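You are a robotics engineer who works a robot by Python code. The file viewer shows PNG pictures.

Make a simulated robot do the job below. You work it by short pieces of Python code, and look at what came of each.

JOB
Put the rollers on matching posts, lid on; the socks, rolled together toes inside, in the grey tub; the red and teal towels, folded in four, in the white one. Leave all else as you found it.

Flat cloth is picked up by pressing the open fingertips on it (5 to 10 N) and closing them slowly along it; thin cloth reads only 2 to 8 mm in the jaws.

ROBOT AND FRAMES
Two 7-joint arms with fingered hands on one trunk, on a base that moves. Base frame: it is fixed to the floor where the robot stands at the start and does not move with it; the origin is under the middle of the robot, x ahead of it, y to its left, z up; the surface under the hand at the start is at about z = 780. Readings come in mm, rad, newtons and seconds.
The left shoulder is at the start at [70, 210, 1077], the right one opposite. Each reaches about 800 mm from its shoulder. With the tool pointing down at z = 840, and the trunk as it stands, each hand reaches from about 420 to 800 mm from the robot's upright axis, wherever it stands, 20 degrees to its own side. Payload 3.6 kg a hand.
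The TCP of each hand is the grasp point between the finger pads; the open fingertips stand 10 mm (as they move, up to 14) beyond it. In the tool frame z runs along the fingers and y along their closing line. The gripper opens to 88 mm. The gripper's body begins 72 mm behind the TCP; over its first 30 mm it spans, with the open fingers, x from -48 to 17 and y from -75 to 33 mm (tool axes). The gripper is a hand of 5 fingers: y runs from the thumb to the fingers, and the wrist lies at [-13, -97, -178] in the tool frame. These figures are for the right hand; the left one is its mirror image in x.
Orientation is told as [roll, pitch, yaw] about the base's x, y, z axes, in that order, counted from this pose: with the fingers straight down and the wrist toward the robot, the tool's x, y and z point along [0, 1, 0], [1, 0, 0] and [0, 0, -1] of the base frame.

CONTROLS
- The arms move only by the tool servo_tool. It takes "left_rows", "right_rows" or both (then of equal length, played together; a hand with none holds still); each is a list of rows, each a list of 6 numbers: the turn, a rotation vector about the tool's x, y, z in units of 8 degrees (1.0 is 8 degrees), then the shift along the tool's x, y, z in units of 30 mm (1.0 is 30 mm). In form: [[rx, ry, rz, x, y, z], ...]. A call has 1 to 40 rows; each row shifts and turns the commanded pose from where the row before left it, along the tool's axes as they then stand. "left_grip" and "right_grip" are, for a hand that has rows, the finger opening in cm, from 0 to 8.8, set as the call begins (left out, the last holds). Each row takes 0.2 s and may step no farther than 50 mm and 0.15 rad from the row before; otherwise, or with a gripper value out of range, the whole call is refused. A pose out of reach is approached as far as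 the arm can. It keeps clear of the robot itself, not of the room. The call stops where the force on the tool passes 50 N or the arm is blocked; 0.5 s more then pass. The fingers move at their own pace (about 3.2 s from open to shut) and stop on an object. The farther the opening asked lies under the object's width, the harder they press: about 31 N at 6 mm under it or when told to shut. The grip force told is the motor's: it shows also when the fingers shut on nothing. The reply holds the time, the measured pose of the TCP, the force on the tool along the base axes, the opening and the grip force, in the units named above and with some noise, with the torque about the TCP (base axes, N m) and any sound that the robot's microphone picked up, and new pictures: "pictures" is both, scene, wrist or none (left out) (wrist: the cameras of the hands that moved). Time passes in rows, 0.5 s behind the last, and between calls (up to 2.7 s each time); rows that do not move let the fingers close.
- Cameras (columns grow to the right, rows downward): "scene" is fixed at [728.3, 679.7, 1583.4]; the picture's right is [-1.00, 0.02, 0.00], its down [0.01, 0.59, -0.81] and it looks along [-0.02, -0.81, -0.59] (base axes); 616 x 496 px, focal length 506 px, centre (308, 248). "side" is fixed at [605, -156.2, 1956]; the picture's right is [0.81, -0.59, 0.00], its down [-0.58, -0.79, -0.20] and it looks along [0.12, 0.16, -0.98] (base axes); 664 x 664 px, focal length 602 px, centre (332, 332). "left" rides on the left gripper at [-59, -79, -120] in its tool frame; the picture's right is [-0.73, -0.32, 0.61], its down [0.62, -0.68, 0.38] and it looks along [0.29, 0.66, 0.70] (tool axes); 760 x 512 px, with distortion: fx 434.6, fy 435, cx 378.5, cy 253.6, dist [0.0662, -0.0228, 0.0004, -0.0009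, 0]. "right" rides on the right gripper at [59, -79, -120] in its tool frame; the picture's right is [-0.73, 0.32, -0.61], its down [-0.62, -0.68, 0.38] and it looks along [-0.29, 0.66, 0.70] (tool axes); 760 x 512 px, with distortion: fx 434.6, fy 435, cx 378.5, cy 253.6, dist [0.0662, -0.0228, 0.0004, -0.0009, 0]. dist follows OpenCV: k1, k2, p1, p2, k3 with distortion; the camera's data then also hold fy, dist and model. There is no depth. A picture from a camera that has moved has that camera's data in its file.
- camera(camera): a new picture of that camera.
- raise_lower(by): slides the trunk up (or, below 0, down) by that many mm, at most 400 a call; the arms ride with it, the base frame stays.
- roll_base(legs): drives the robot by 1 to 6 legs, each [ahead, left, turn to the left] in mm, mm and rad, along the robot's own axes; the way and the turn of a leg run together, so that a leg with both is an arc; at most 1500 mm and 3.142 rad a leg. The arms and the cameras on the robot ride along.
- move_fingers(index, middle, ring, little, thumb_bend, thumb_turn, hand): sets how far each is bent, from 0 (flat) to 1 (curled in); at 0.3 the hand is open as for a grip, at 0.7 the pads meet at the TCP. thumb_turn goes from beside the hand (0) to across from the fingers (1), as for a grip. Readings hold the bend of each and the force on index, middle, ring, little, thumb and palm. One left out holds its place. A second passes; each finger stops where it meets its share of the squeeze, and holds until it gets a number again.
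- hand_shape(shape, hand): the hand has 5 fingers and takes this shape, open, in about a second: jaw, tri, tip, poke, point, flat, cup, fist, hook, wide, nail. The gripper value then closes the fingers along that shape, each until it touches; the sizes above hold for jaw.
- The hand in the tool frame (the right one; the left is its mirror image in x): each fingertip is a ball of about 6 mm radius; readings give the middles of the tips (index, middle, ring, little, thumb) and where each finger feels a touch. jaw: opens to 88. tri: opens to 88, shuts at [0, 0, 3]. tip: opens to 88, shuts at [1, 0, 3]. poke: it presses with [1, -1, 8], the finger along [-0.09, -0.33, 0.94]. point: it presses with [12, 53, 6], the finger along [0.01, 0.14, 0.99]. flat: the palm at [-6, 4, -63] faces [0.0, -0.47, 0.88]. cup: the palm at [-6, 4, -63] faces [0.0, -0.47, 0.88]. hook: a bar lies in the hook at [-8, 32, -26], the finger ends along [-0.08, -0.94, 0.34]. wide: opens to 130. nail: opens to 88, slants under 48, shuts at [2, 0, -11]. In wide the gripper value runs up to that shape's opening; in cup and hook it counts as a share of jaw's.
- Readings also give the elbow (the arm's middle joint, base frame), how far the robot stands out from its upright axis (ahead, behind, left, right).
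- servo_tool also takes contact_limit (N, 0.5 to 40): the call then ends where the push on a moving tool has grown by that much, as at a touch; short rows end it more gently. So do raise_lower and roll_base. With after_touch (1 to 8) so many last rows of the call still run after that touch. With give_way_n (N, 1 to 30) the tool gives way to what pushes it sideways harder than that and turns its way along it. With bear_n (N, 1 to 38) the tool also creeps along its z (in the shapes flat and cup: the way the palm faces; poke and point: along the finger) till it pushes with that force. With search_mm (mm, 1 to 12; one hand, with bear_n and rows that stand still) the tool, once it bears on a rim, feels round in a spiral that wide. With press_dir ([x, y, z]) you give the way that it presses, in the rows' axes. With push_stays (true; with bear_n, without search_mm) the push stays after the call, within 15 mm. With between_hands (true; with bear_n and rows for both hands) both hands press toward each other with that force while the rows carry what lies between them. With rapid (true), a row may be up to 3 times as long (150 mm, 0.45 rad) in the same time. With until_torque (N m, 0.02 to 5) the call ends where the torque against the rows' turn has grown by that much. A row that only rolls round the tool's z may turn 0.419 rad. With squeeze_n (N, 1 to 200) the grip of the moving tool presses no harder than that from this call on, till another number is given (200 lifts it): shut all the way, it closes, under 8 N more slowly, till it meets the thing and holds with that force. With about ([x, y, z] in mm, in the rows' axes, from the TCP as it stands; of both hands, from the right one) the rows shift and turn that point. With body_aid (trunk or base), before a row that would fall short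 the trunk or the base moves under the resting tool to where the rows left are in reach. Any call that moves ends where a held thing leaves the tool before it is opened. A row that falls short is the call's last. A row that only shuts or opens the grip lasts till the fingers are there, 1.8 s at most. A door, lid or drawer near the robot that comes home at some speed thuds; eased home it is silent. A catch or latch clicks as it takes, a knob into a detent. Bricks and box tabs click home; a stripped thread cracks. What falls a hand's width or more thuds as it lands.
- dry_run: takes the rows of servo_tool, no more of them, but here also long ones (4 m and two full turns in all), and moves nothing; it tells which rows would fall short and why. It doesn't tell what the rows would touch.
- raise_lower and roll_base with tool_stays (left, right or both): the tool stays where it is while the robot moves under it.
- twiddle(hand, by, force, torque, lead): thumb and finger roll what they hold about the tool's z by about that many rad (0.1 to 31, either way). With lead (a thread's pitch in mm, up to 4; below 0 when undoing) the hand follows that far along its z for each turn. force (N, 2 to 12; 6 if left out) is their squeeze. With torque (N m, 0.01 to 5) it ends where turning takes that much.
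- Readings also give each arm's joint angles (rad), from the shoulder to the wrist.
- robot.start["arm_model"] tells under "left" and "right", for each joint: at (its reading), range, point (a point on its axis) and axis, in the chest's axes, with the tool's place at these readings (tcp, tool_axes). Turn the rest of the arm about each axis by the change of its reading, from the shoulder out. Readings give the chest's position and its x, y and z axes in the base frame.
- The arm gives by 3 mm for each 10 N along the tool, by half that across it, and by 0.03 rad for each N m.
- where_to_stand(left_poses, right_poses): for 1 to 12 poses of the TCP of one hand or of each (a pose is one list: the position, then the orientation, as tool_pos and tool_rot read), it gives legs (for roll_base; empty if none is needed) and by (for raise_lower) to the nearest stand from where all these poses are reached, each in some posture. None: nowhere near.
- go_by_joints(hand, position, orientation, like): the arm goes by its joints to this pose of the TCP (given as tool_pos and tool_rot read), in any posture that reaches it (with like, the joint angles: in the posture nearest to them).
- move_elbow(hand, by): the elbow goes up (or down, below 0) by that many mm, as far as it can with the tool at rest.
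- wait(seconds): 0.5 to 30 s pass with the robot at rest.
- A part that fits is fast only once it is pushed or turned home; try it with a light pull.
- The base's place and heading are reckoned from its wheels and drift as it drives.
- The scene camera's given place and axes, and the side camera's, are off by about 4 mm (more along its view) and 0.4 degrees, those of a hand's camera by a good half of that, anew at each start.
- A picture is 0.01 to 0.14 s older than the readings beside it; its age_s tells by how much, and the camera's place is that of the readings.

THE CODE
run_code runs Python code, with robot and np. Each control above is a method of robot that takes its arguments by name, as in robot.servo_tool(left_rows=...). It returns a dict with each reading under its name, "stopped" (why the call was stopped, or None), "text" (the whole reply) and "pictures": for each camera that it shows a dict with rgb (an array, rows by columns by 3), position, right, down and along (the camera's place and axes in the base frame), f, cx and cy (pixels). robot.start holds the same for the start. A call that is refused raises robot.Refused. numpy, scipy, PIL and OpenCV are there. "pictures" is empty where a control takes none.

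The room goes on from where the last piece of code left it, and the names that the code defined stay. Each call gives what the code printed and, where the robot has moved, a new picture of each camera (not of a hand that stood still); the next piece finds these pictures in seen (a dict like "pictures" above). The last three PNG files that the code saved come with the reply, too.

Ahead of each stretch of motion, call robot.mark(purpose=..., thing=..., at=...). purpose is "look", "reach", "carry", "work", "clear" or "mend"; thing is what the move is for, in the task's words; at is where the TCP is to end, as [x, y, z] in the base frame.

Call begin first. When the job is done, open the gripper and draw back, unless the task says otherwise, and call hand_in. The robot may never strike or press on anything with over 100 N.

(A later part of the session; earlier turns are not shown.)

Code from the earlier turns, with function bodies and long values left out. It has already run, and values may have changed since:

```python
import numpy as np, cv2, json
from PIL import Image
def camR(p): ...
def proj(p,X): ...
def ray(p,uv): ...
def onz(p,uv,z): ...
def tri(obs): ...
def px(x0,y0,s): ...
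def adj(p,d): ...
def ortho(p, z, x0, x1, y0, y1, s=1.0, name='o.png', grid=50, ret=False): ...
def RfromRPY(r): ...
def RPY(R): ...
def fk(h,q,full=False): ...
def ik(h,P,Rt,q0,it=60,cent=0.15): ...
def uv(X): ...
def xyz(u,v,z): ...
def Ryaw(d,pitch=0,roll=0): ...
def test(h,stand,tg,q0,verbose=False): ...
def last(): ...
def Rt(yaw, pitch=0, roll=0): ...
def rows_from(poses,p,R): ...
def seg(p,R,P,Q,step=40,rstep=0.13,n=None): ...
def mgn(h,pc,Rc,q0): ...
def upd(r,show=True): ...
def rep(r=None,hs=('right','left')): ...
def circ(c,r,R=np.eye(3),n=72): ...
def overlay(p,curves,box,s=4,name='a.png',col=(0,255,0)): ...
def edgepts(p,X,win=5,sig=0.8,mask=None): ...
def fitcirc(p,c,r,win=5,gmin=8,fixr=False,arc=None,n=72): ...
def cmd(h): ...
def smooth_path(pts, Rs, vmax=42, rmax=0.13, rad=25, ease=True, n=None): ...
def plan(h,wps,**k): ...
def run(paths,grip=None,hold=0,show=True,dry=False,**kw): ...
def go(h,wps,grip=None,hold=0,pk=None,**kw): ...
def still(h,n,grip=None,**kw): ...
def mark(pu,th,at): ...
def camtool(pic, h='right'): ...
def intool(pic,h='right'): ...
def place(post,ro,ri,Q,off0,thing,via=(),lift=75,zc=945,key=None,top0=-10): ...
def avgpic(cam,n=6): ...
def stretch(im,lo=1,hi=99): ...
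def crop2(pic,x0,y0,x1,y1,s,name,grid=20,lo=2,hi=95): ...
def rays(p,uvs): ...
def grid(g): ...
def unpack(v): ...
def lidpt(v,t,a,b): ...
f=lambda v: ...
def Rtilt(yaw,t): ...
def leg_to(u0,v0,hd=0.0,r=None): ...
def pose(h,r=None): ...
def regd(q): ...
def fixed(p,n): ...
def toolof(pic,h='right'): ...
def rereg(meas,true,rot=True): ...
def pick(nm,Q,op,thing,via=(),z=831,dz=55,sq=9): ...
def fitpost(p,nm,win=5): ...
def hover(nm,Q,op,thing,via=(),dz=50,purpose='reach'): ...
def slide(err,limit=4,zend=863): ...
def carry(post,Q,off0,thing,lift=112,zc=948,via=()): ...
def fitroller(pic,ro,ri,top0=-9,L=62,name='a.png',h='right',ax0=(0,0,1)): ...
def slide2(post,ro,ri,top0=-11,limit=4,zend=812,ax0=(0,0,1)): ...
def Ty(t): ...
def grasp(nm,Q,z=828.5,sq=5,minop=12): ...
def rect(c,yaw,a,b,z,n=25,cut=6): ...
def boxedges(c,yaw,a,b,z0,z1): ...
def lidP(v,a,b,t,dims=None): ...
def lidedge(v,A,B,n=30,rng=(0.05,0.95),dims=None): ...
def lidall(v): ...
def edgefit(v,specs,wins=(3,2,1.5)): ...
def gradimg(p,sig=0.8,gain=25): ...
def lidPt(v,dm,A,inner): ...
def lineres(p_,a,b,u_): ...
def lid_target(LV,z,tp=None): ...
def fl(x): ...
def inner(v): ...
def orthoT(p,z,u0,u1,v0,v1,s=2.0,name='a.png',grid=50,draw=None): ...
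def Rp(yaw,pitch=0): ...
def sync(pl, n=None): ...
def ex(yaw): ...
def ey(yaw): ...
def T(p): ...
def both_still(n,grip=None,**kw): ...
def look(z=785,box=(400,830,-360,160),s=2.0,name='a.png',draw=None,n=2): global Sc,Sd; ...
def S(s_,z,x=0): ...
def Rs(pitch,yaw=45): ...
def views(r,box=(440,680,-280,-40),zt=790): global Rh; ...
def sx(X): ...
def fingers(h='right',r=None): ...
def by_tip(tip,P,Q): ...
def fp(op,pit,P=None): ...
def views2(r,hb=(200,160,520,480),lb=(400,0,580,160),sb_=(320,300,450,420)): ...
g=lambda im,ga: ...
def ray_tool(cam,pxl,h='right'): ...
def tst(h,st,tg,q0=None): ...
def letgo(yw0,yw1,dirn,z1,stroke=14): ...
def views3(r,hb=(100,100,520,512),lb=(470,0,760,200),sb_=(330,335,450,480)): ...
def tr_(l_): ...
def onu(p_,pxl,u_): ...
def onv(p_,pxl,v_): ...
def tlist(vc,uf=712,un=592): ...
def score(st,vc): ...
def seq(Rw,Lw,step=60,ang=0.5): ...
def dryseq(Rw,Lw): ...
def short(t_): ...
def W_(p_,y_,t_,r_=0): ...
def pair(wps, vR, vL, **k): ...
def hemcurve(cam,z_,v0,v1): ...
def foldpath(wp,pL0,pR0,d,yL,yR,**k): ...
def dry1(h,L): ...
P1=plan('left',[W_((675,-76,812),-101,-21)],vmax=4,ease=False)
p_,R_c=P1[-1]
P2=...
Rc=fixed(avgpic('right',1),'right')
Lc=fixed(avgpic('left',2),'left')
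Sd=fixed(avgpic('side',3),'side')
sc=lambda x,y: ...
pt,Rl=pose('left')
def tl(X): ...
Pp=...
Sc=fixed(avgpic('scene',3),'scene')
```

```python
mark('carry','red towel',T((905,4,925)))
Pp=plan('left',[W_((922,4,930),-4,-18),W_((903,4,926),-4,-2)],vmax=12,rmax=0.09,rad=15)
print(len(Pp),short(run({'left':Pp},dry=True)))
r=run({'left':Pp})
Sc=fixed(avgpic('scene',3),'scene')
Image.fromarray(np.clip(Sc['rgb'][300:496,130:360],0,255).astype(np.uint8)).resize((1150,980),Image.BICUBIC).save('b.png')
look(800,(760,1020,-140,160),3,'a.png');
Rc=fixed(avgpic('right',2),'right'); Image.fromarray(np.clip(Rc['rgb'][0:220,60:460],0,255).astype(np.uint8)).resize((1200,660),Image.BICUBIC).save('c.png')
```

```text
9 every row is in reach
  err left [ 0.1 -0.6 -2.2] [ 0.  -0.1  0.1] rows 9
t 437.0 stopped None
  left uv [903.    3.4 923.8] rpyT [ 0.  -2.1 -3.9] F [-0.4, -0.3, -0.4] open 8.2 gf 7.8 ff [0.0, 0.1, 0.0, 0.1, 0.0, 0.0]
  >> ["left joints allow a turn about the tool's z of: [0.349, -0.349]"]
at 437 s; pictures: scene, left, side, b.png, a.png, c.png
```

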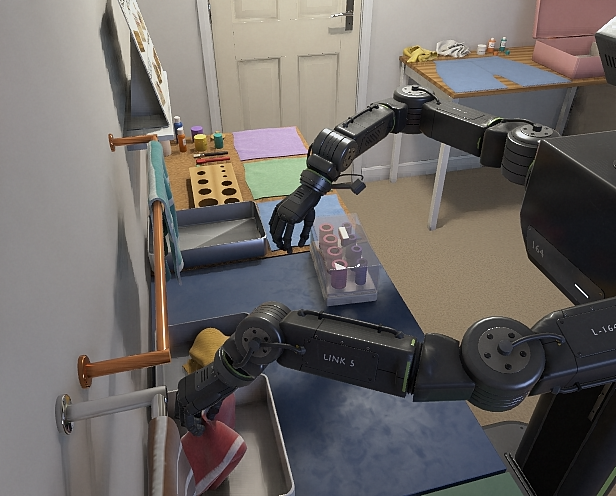

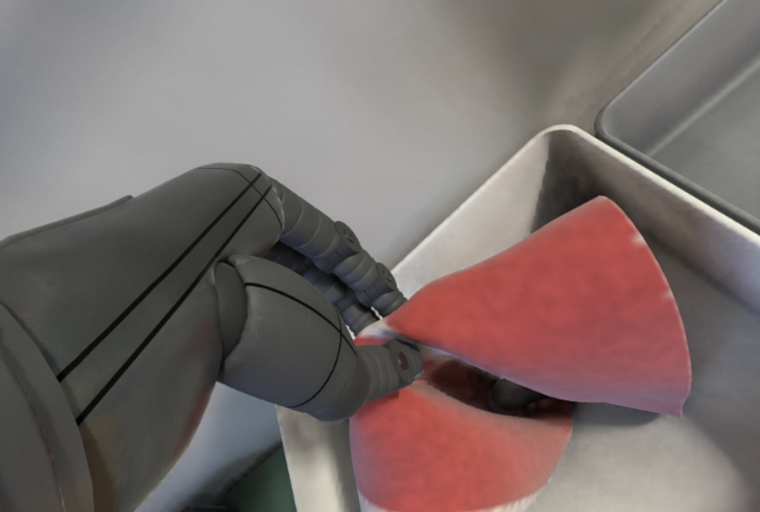

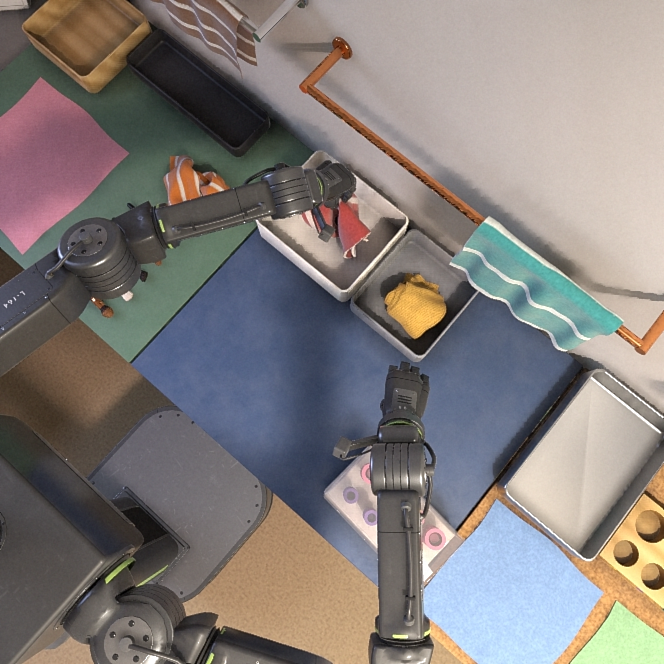

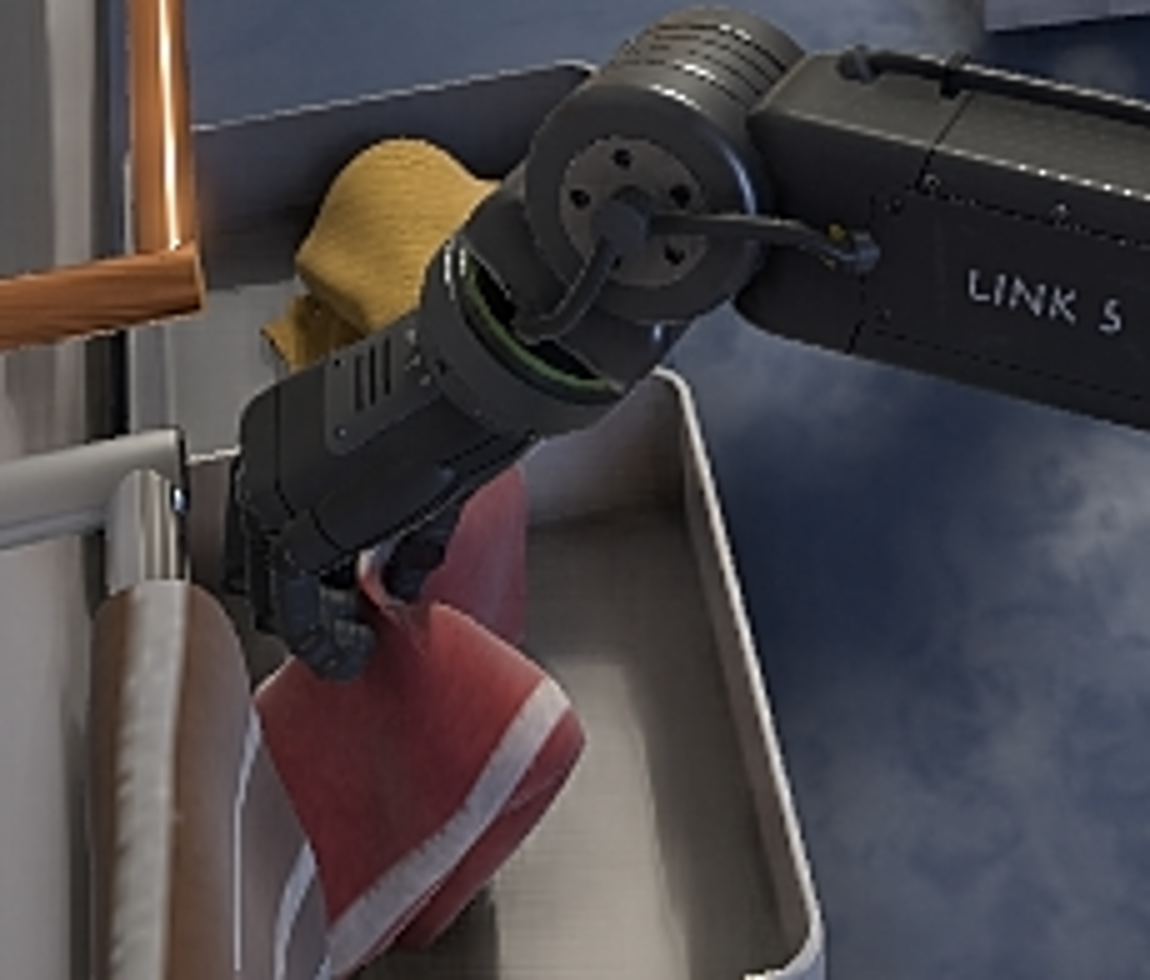

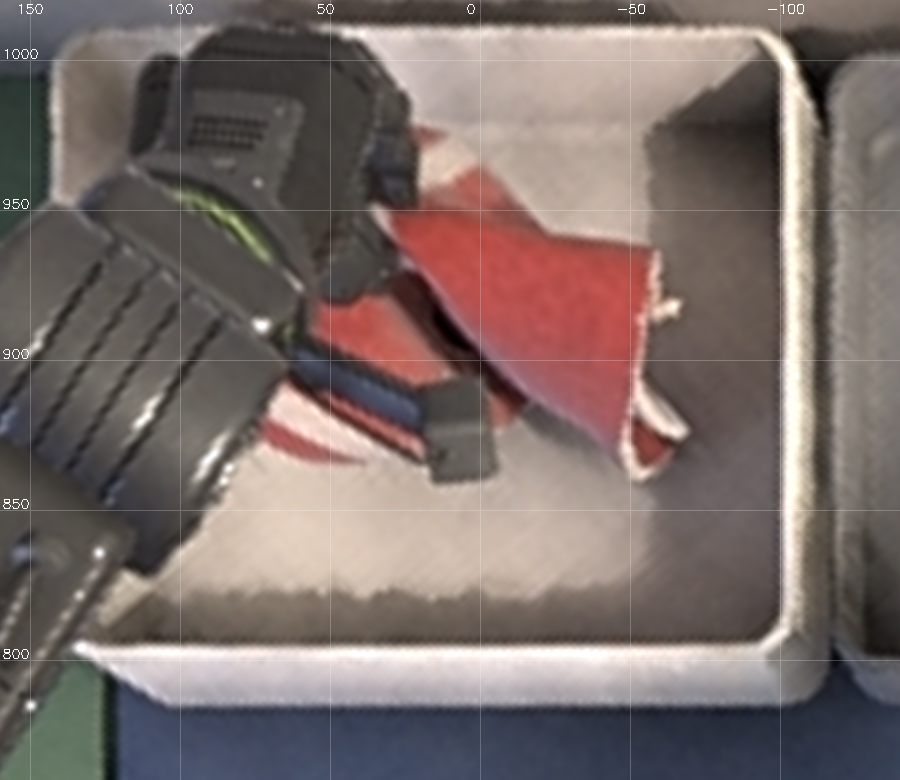

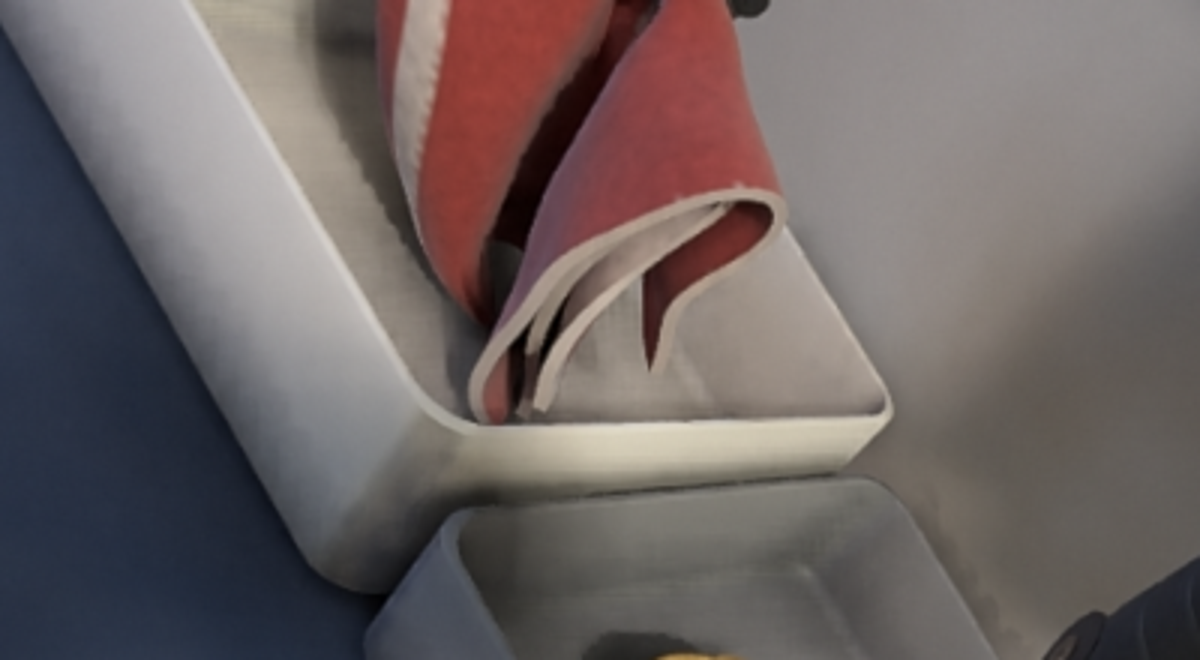

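```python
mark('carry','red towel',T((878,8,945)))
Pp=plan('left',[W_((876,8,947),-4,11)],vmax=10,rmax=0.07,rad=15)
print(len(Pp),short(run({'left':Pp},dry=True)))
r=run({'left':Pp})
def views():
    global Sc,Rc,Lc
    Sc=fixed(avgpic('scene',3),'scene')
    Image.fromarray(np.clip(Sc['rgb'][300:496,130:360],0,255).astype(np.uint8)).resize((1150,980),Image.BICUBIC).save('b.png')
    look(800,(760,1020,-140,160),3,'a.png');
    Rc=fixed(avgpic('right',2),'right'); Image.fromarray(np.clip(Rc['rgb'][0:220,60:460],0,255).astype(np.uint8)).resize((1200,660),Image.BICUBIC).save('c.png')
    Lc=fixed(avgpic('left',1),'left')
views()
```

```text
5 every row is in reach
  err left [-0.3  0.3 -1.8] [-0.   0.2 -0.1] rows 5
t 439.7 stopped None
  left uv [875.8   8.3 945.2] rpyT [ 0.  11.2 -4.1] F [-0.2, 0.0, -1.6] open 8.2 gf 7.5 ff [0.1, 0.0, 0.1, 0.0, 0.0, 0.0]
  >> ["left joints allow a turn about the tool's z of: [0.175, -0.175]"]
at 441 s; pictures: scene, left, side, b.png, a.png, c.png
```

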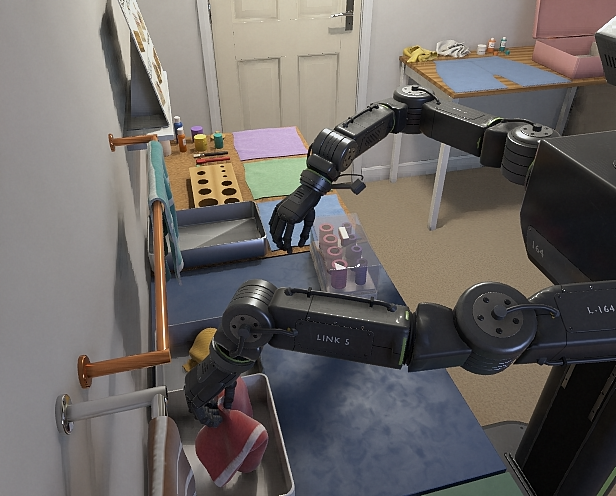

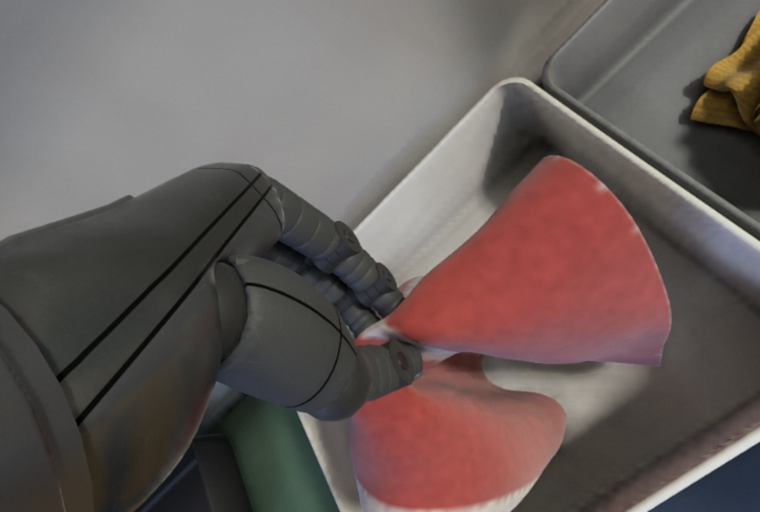

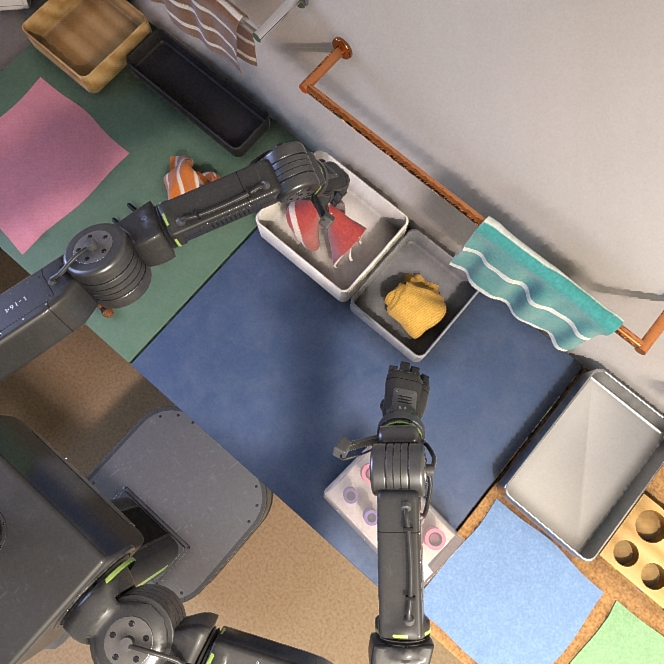

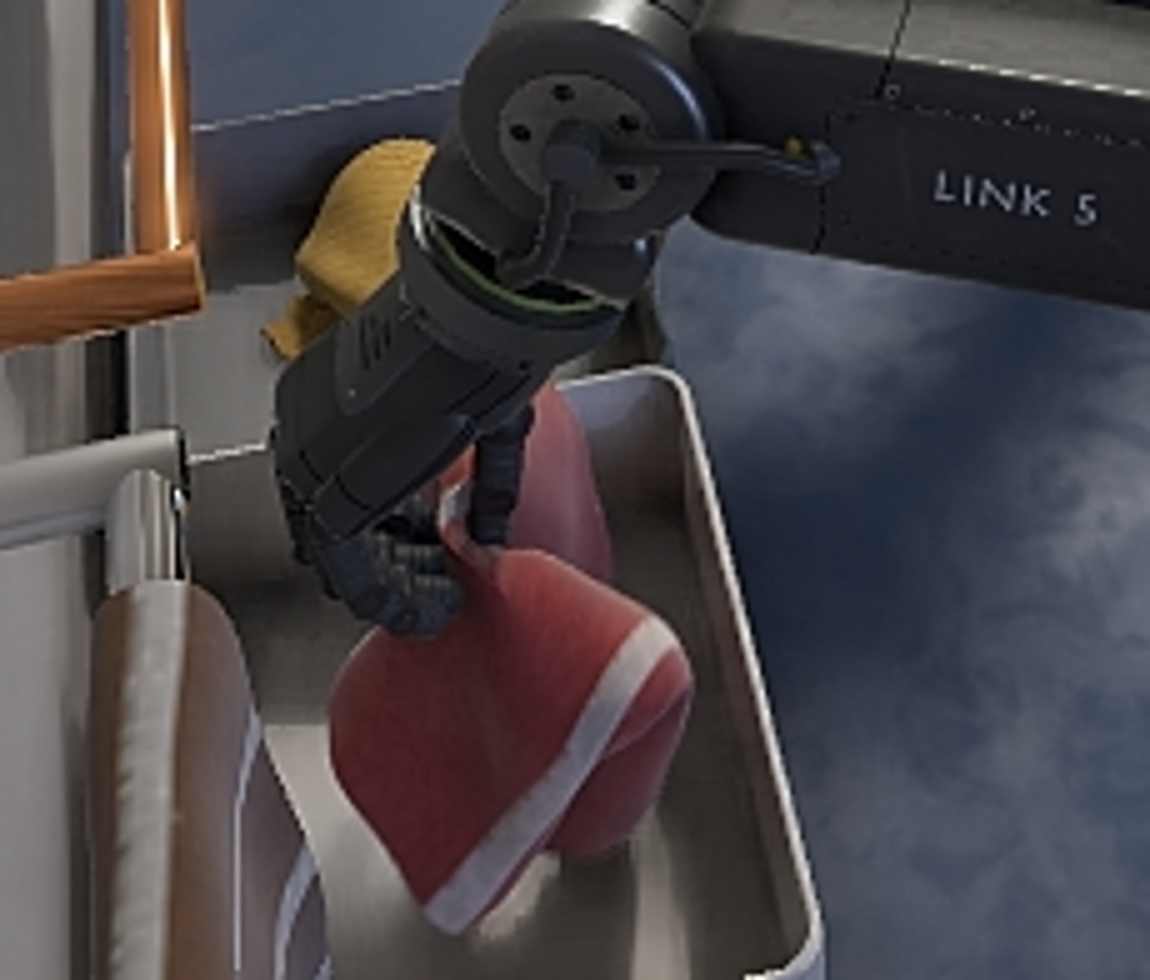

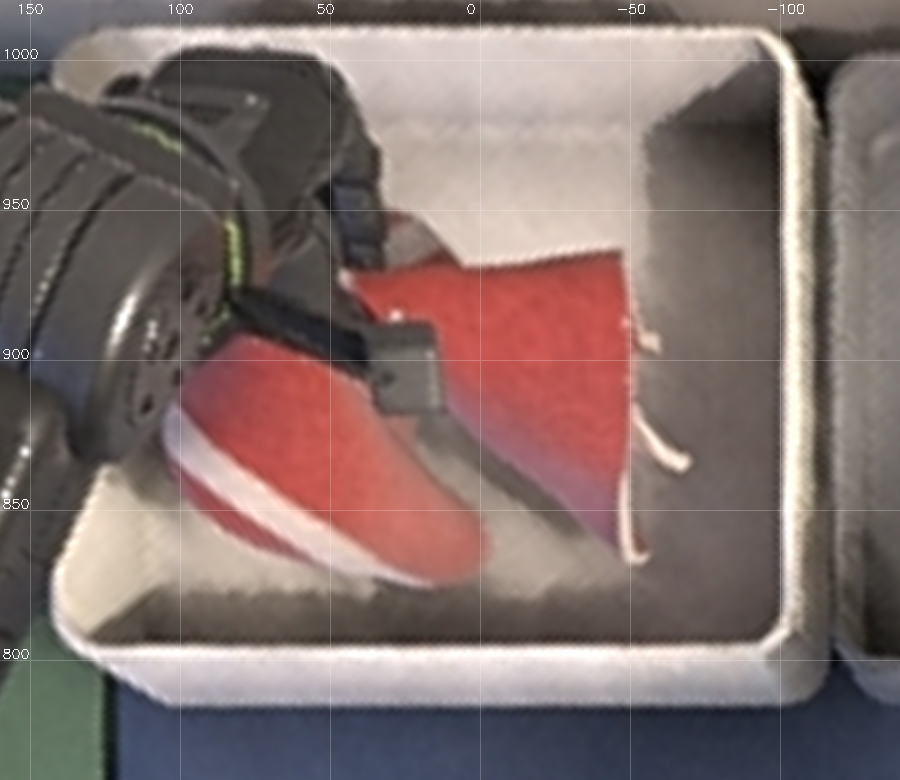

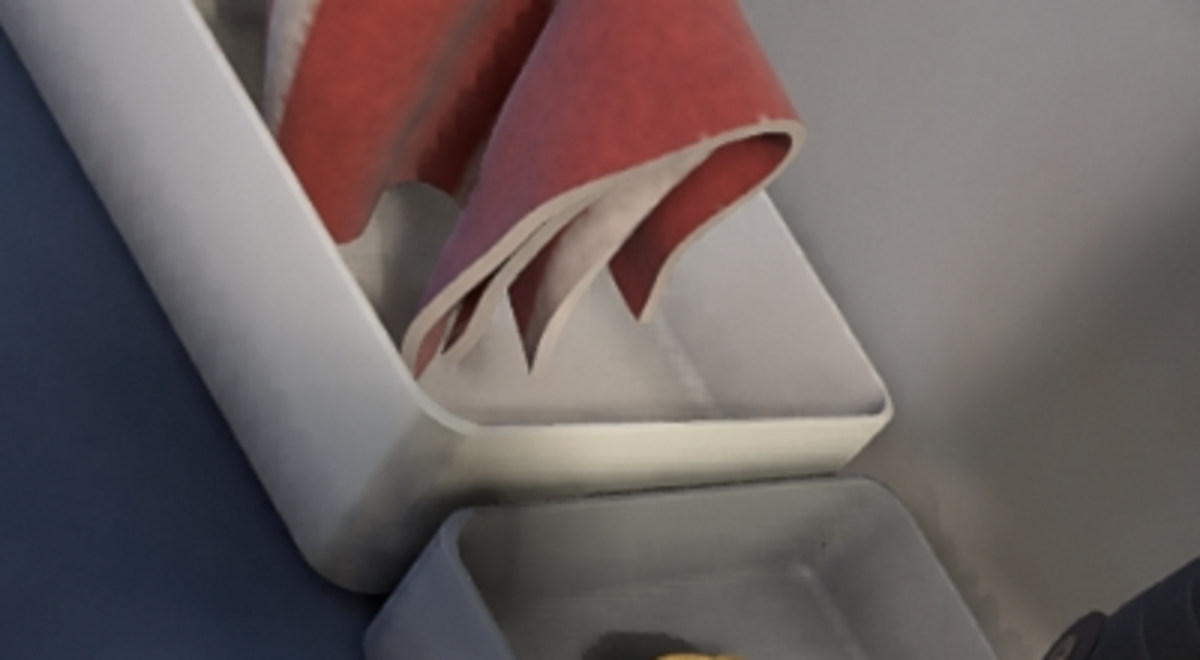

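```python
sc=lambda x,y:(130+(x+.5)/5-.5,300+(y+.5)/5-.5)
rc=lambda x,y:(60+(x+.5)/3-.5,(y+.5)/3-.5)
def sd(x,y): return tuple(proj(Sd,np.array([T((1020-y/3,160-x/3,800))]))[0])
pt,Rl=pose('left'); p0=uv(pt)
for nm,l_ in [('lobe corner L/R',[(Lc,(565,415)),(Rc,rc(340,243))]),('lobe corner L/S',[(Lc,(565,415)),(Sd,sd(487,550))]),('lobe corner S/Sc',[(Sc,sc(590,858)),(Sd,sd(487,550))]),
  ('spine bottom',[(Lc,(482,358)),(Rc,rc(410,182))]),('F2 far end',[(Sc,sc(660,625)),(Sd,sd(172,410))]),('F2 far end b',[(Sc,sc(688,680)),(Sd,sd(200,500))]),
  ('hem L1 corner',[(Lc,(660,365)),(Sd,sd(648,558))]),('hem F2 end',[(Rc,rc(803,130)),(Sd,sd(622,255))]),('hem L4 corner',[(Rc,rc(643,320)),(Sd,sd(658,345))]),('hem L3 corner',[(Rc,rc(530,372)),(Sd,sd(690,462))])]:
    X,e=tr_(l_); print(nm,(X-p0).round(0),e)
crop2(Sd,265,160,385,290,8,'a.png')
Image.fromarray(np.clip(Lc['rgb'][130:512,300:760],0,255).astype(np.uint8)).resize((1150,955),Image.BICUBIC).save('b.png')
```

```text
lobe corner L/R [ -42.   -8. -137.] [[0.5, -7.3], [-4.0, -2.9]]
lobe corner L/S [ -44.  -11. -131.] [[3.9, -6.3], [-1.8, -0.8]]
lobe corner S/Sc [ -28.    0. -190.] [[0.3, 0.0], [0.2, -0.1]]
spine bottom [   3.   15. -137.] [[-0.3, 7.0], [4.1, 2.7]]
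F2 far end [-45.  45.   6.] [[-6.4, -1.1], [-4.5, 2.8]]
F2 far end b [-57.  47. -26.] [[-2.5, -0.4], [-1.7, 1.1]]
hem L1 corner [ -47.  -63. -137.] [[-0.2, -10.0], [-2.5, 0.3]]
hem F2 end [ 11. -84.  -5.] [[2.1, 1.9], [-1.2, -0.1]]
hem L4 corner [ 11. -78. -89.] [[1.4, 1.1], [-0.8, -0.0]]
hem L3 corner [ -21.  -83. -110.] [[3.1, 2.1], [-1.6, -0.0]]
at 441 s; pictures: a.png, b.png
```

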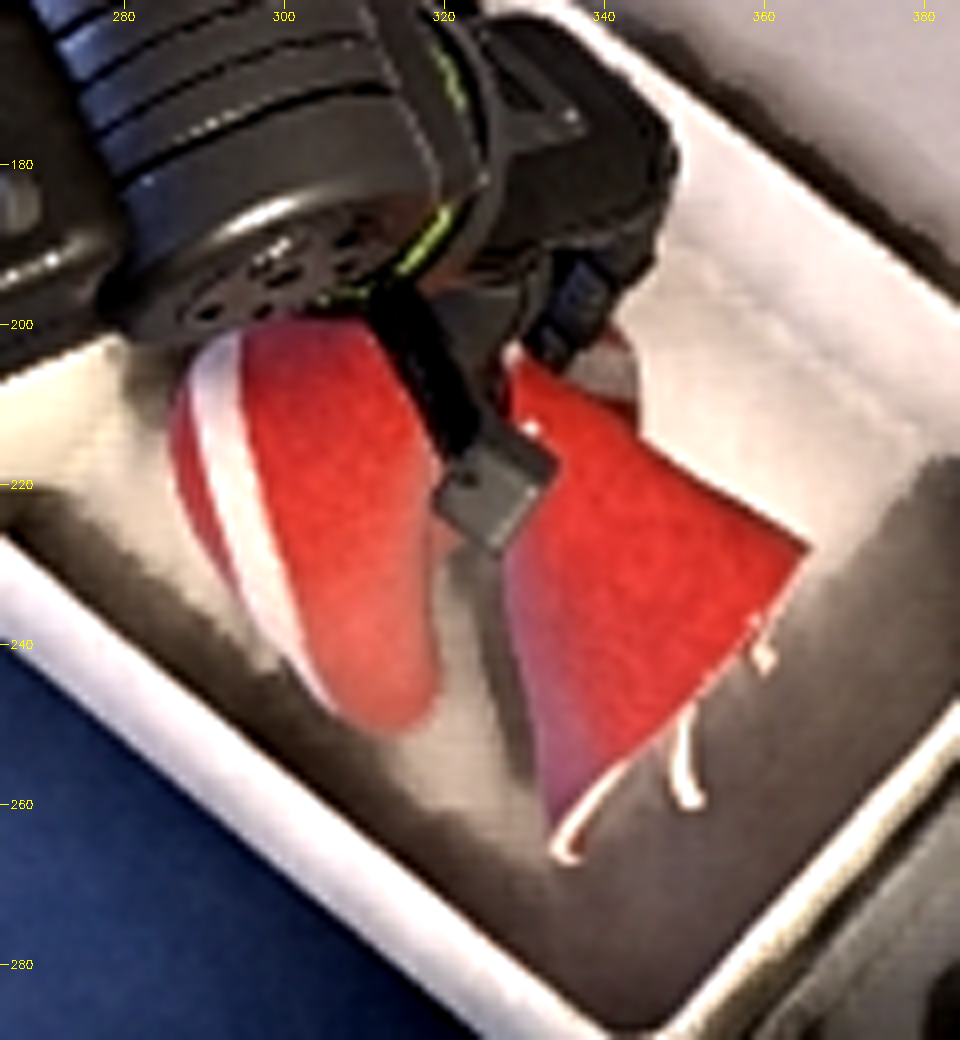

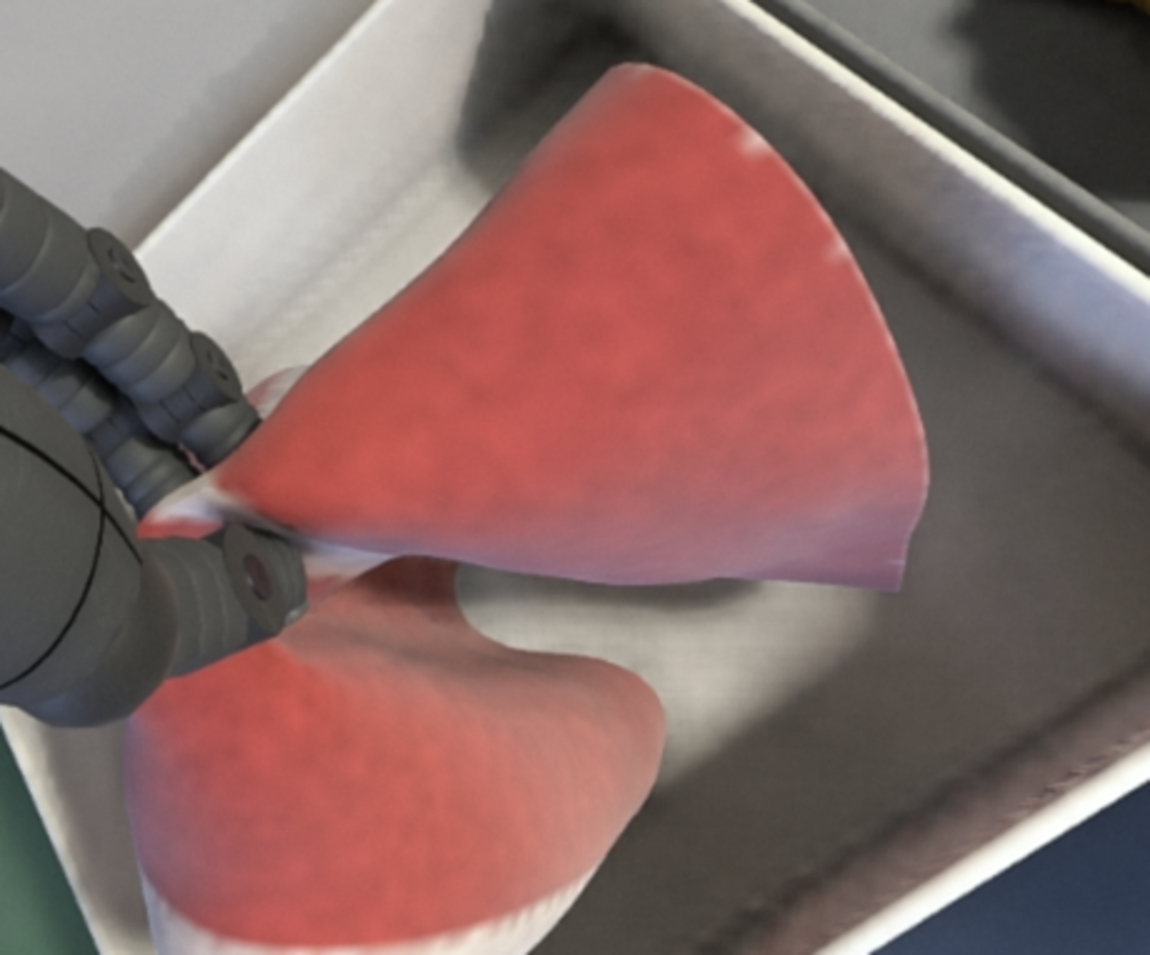

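```python
mark('carry','red towel',T((828,-2,882)))
Pp=plan('left',[W_((915,28,948),-4,-6),W_((926,30,925),-4,-11),W_((918,26,912),-4,-9),W_((872,10,904),-4,4),W_((828,-2,884),-4,14)],vmax=13,rmax=0.07,rad=10)
print(len(Pp),short(run({'left':Pp},dry=True)))
r=run({'left':Pp},contact_limit=None) if False else run({'left':Pp})
views()
```

```text
16 every row is in reach
  err left [-0.5 -1.  -1.9] [ 0.1 -0.  -0.1] rows 16
t 445.9 stopped None
  left uv [827.3  -2.8 882.1] rpyT [ 0.1 14.  -4. ] F [-0.1, -0.1, -0.3] open 8.2 gf 8.1 ff [0.0, 0.0, 0.0, 0.0, 0.1, 0.0]
  >> ["left joints allow a turn about the tool's z of: [0.698, -0.524]"]
at 446 s; pictures: scene, left, side, b.png, a.png, c.png
```

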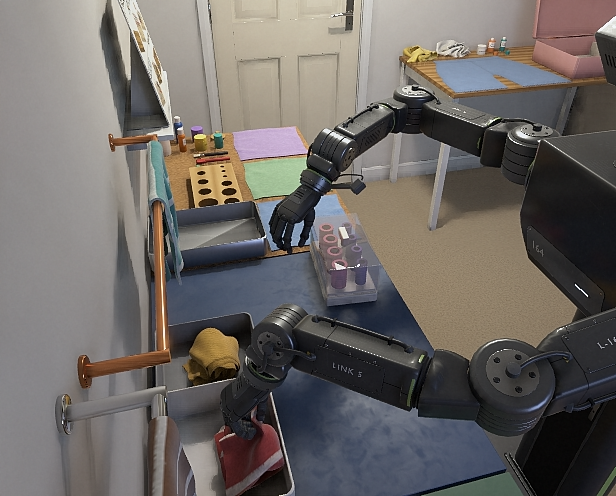

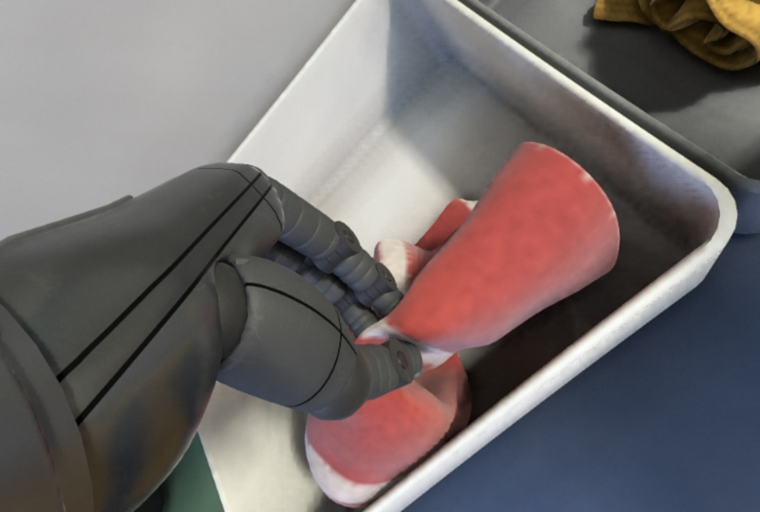

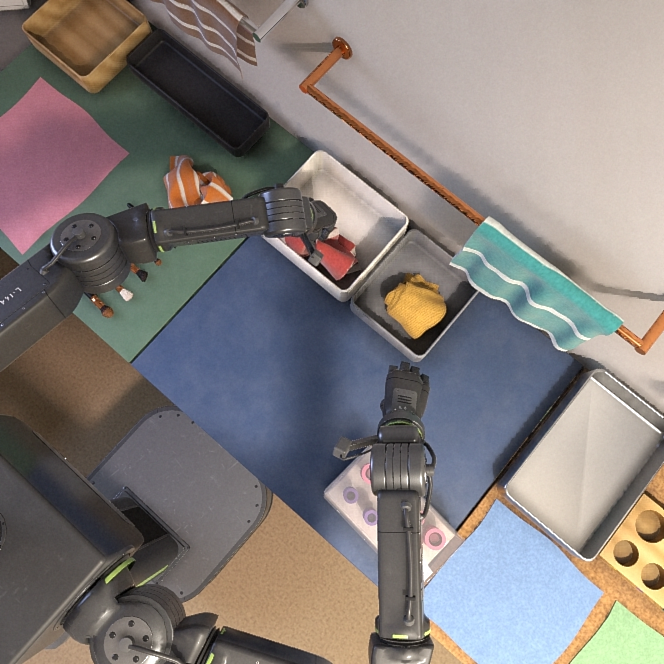

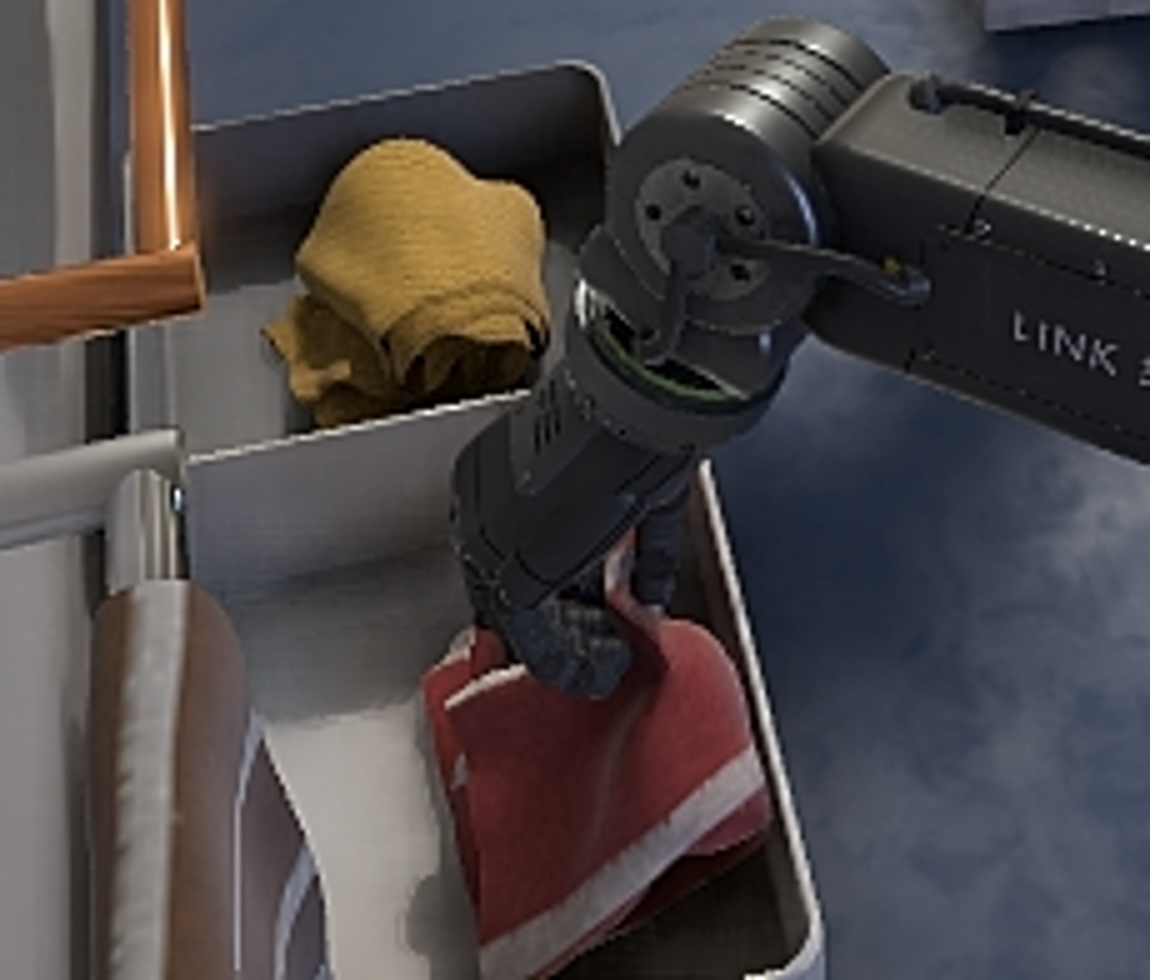

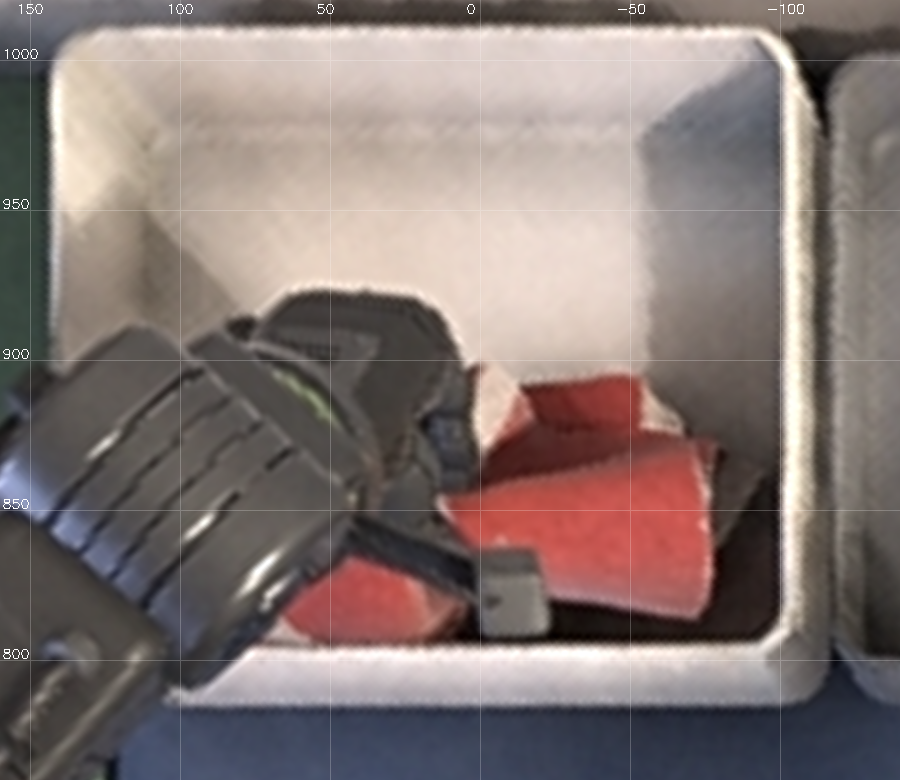

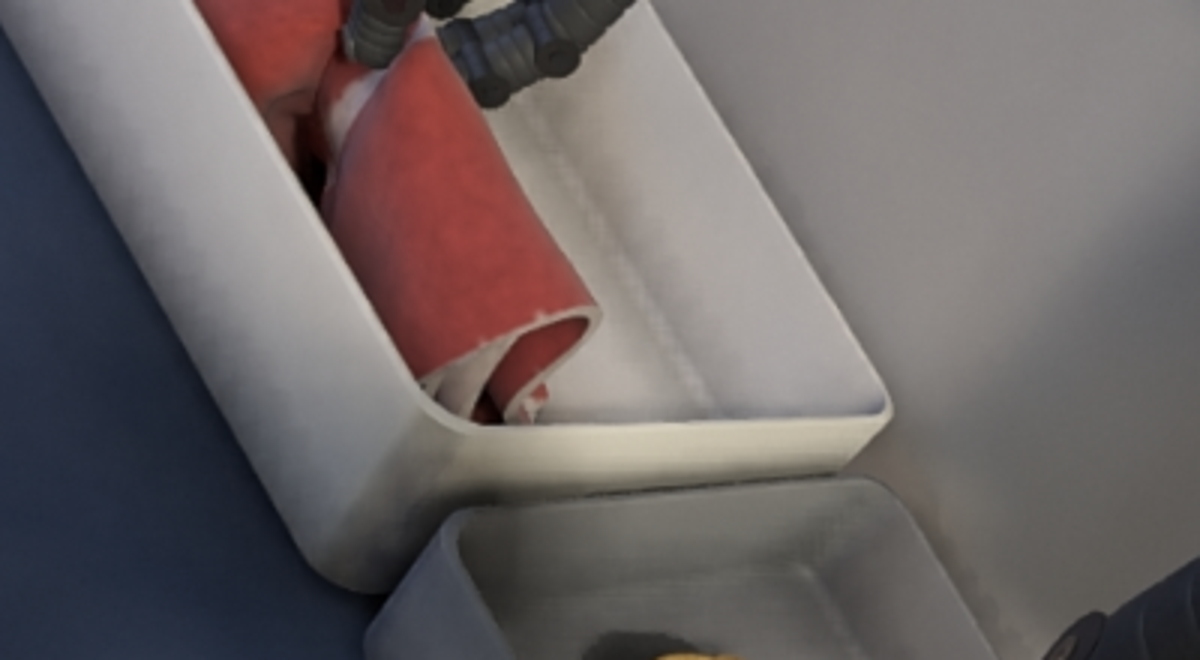

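```python
mark('carry','red towel',T((842,-2,808)))
Pp=plan('left',[W_((820,-4,858),-4,16),W_((828,-4,832),-4,13),W_((842,-3,812),-4,6)],vmax=9,rmax=0.07,rad=10)
print(len(Pp),short(run({'left':Pp},dry=True)))
r=run({'left':Pp},contact_limit=6)
views()
```

```text
10 every row is in reach
  err left [-1.9 -1.5  3.3] [ 0.   0.8 -0.2] rows 10
t 450.1 stopped stopped in row 10 (left hand): the force on the tool changed by as much as was asked; the commanded pose now lies on the row's line, as far along as the tool got
  left uv [839.8  -4.  815.3] rpyT [ 0.2  6.8 -4.1] F [-1.1, 0.2, 3.8] open 8.2 gf 7.5 ff [0.0, 0.0, 0.0, 0.0, 0.0, 0.0]
  >> ["left joints allow a turn about the tool's z of: [0.698, -0.524]", "stopped in row 10 (left hand): the force on the tool changed by as much as was asked; the commanded pose now lies on the row's line, as far along as the tool got"]
at 450 s; pictures: scene, left, side, b.png, a.png, c.png
```

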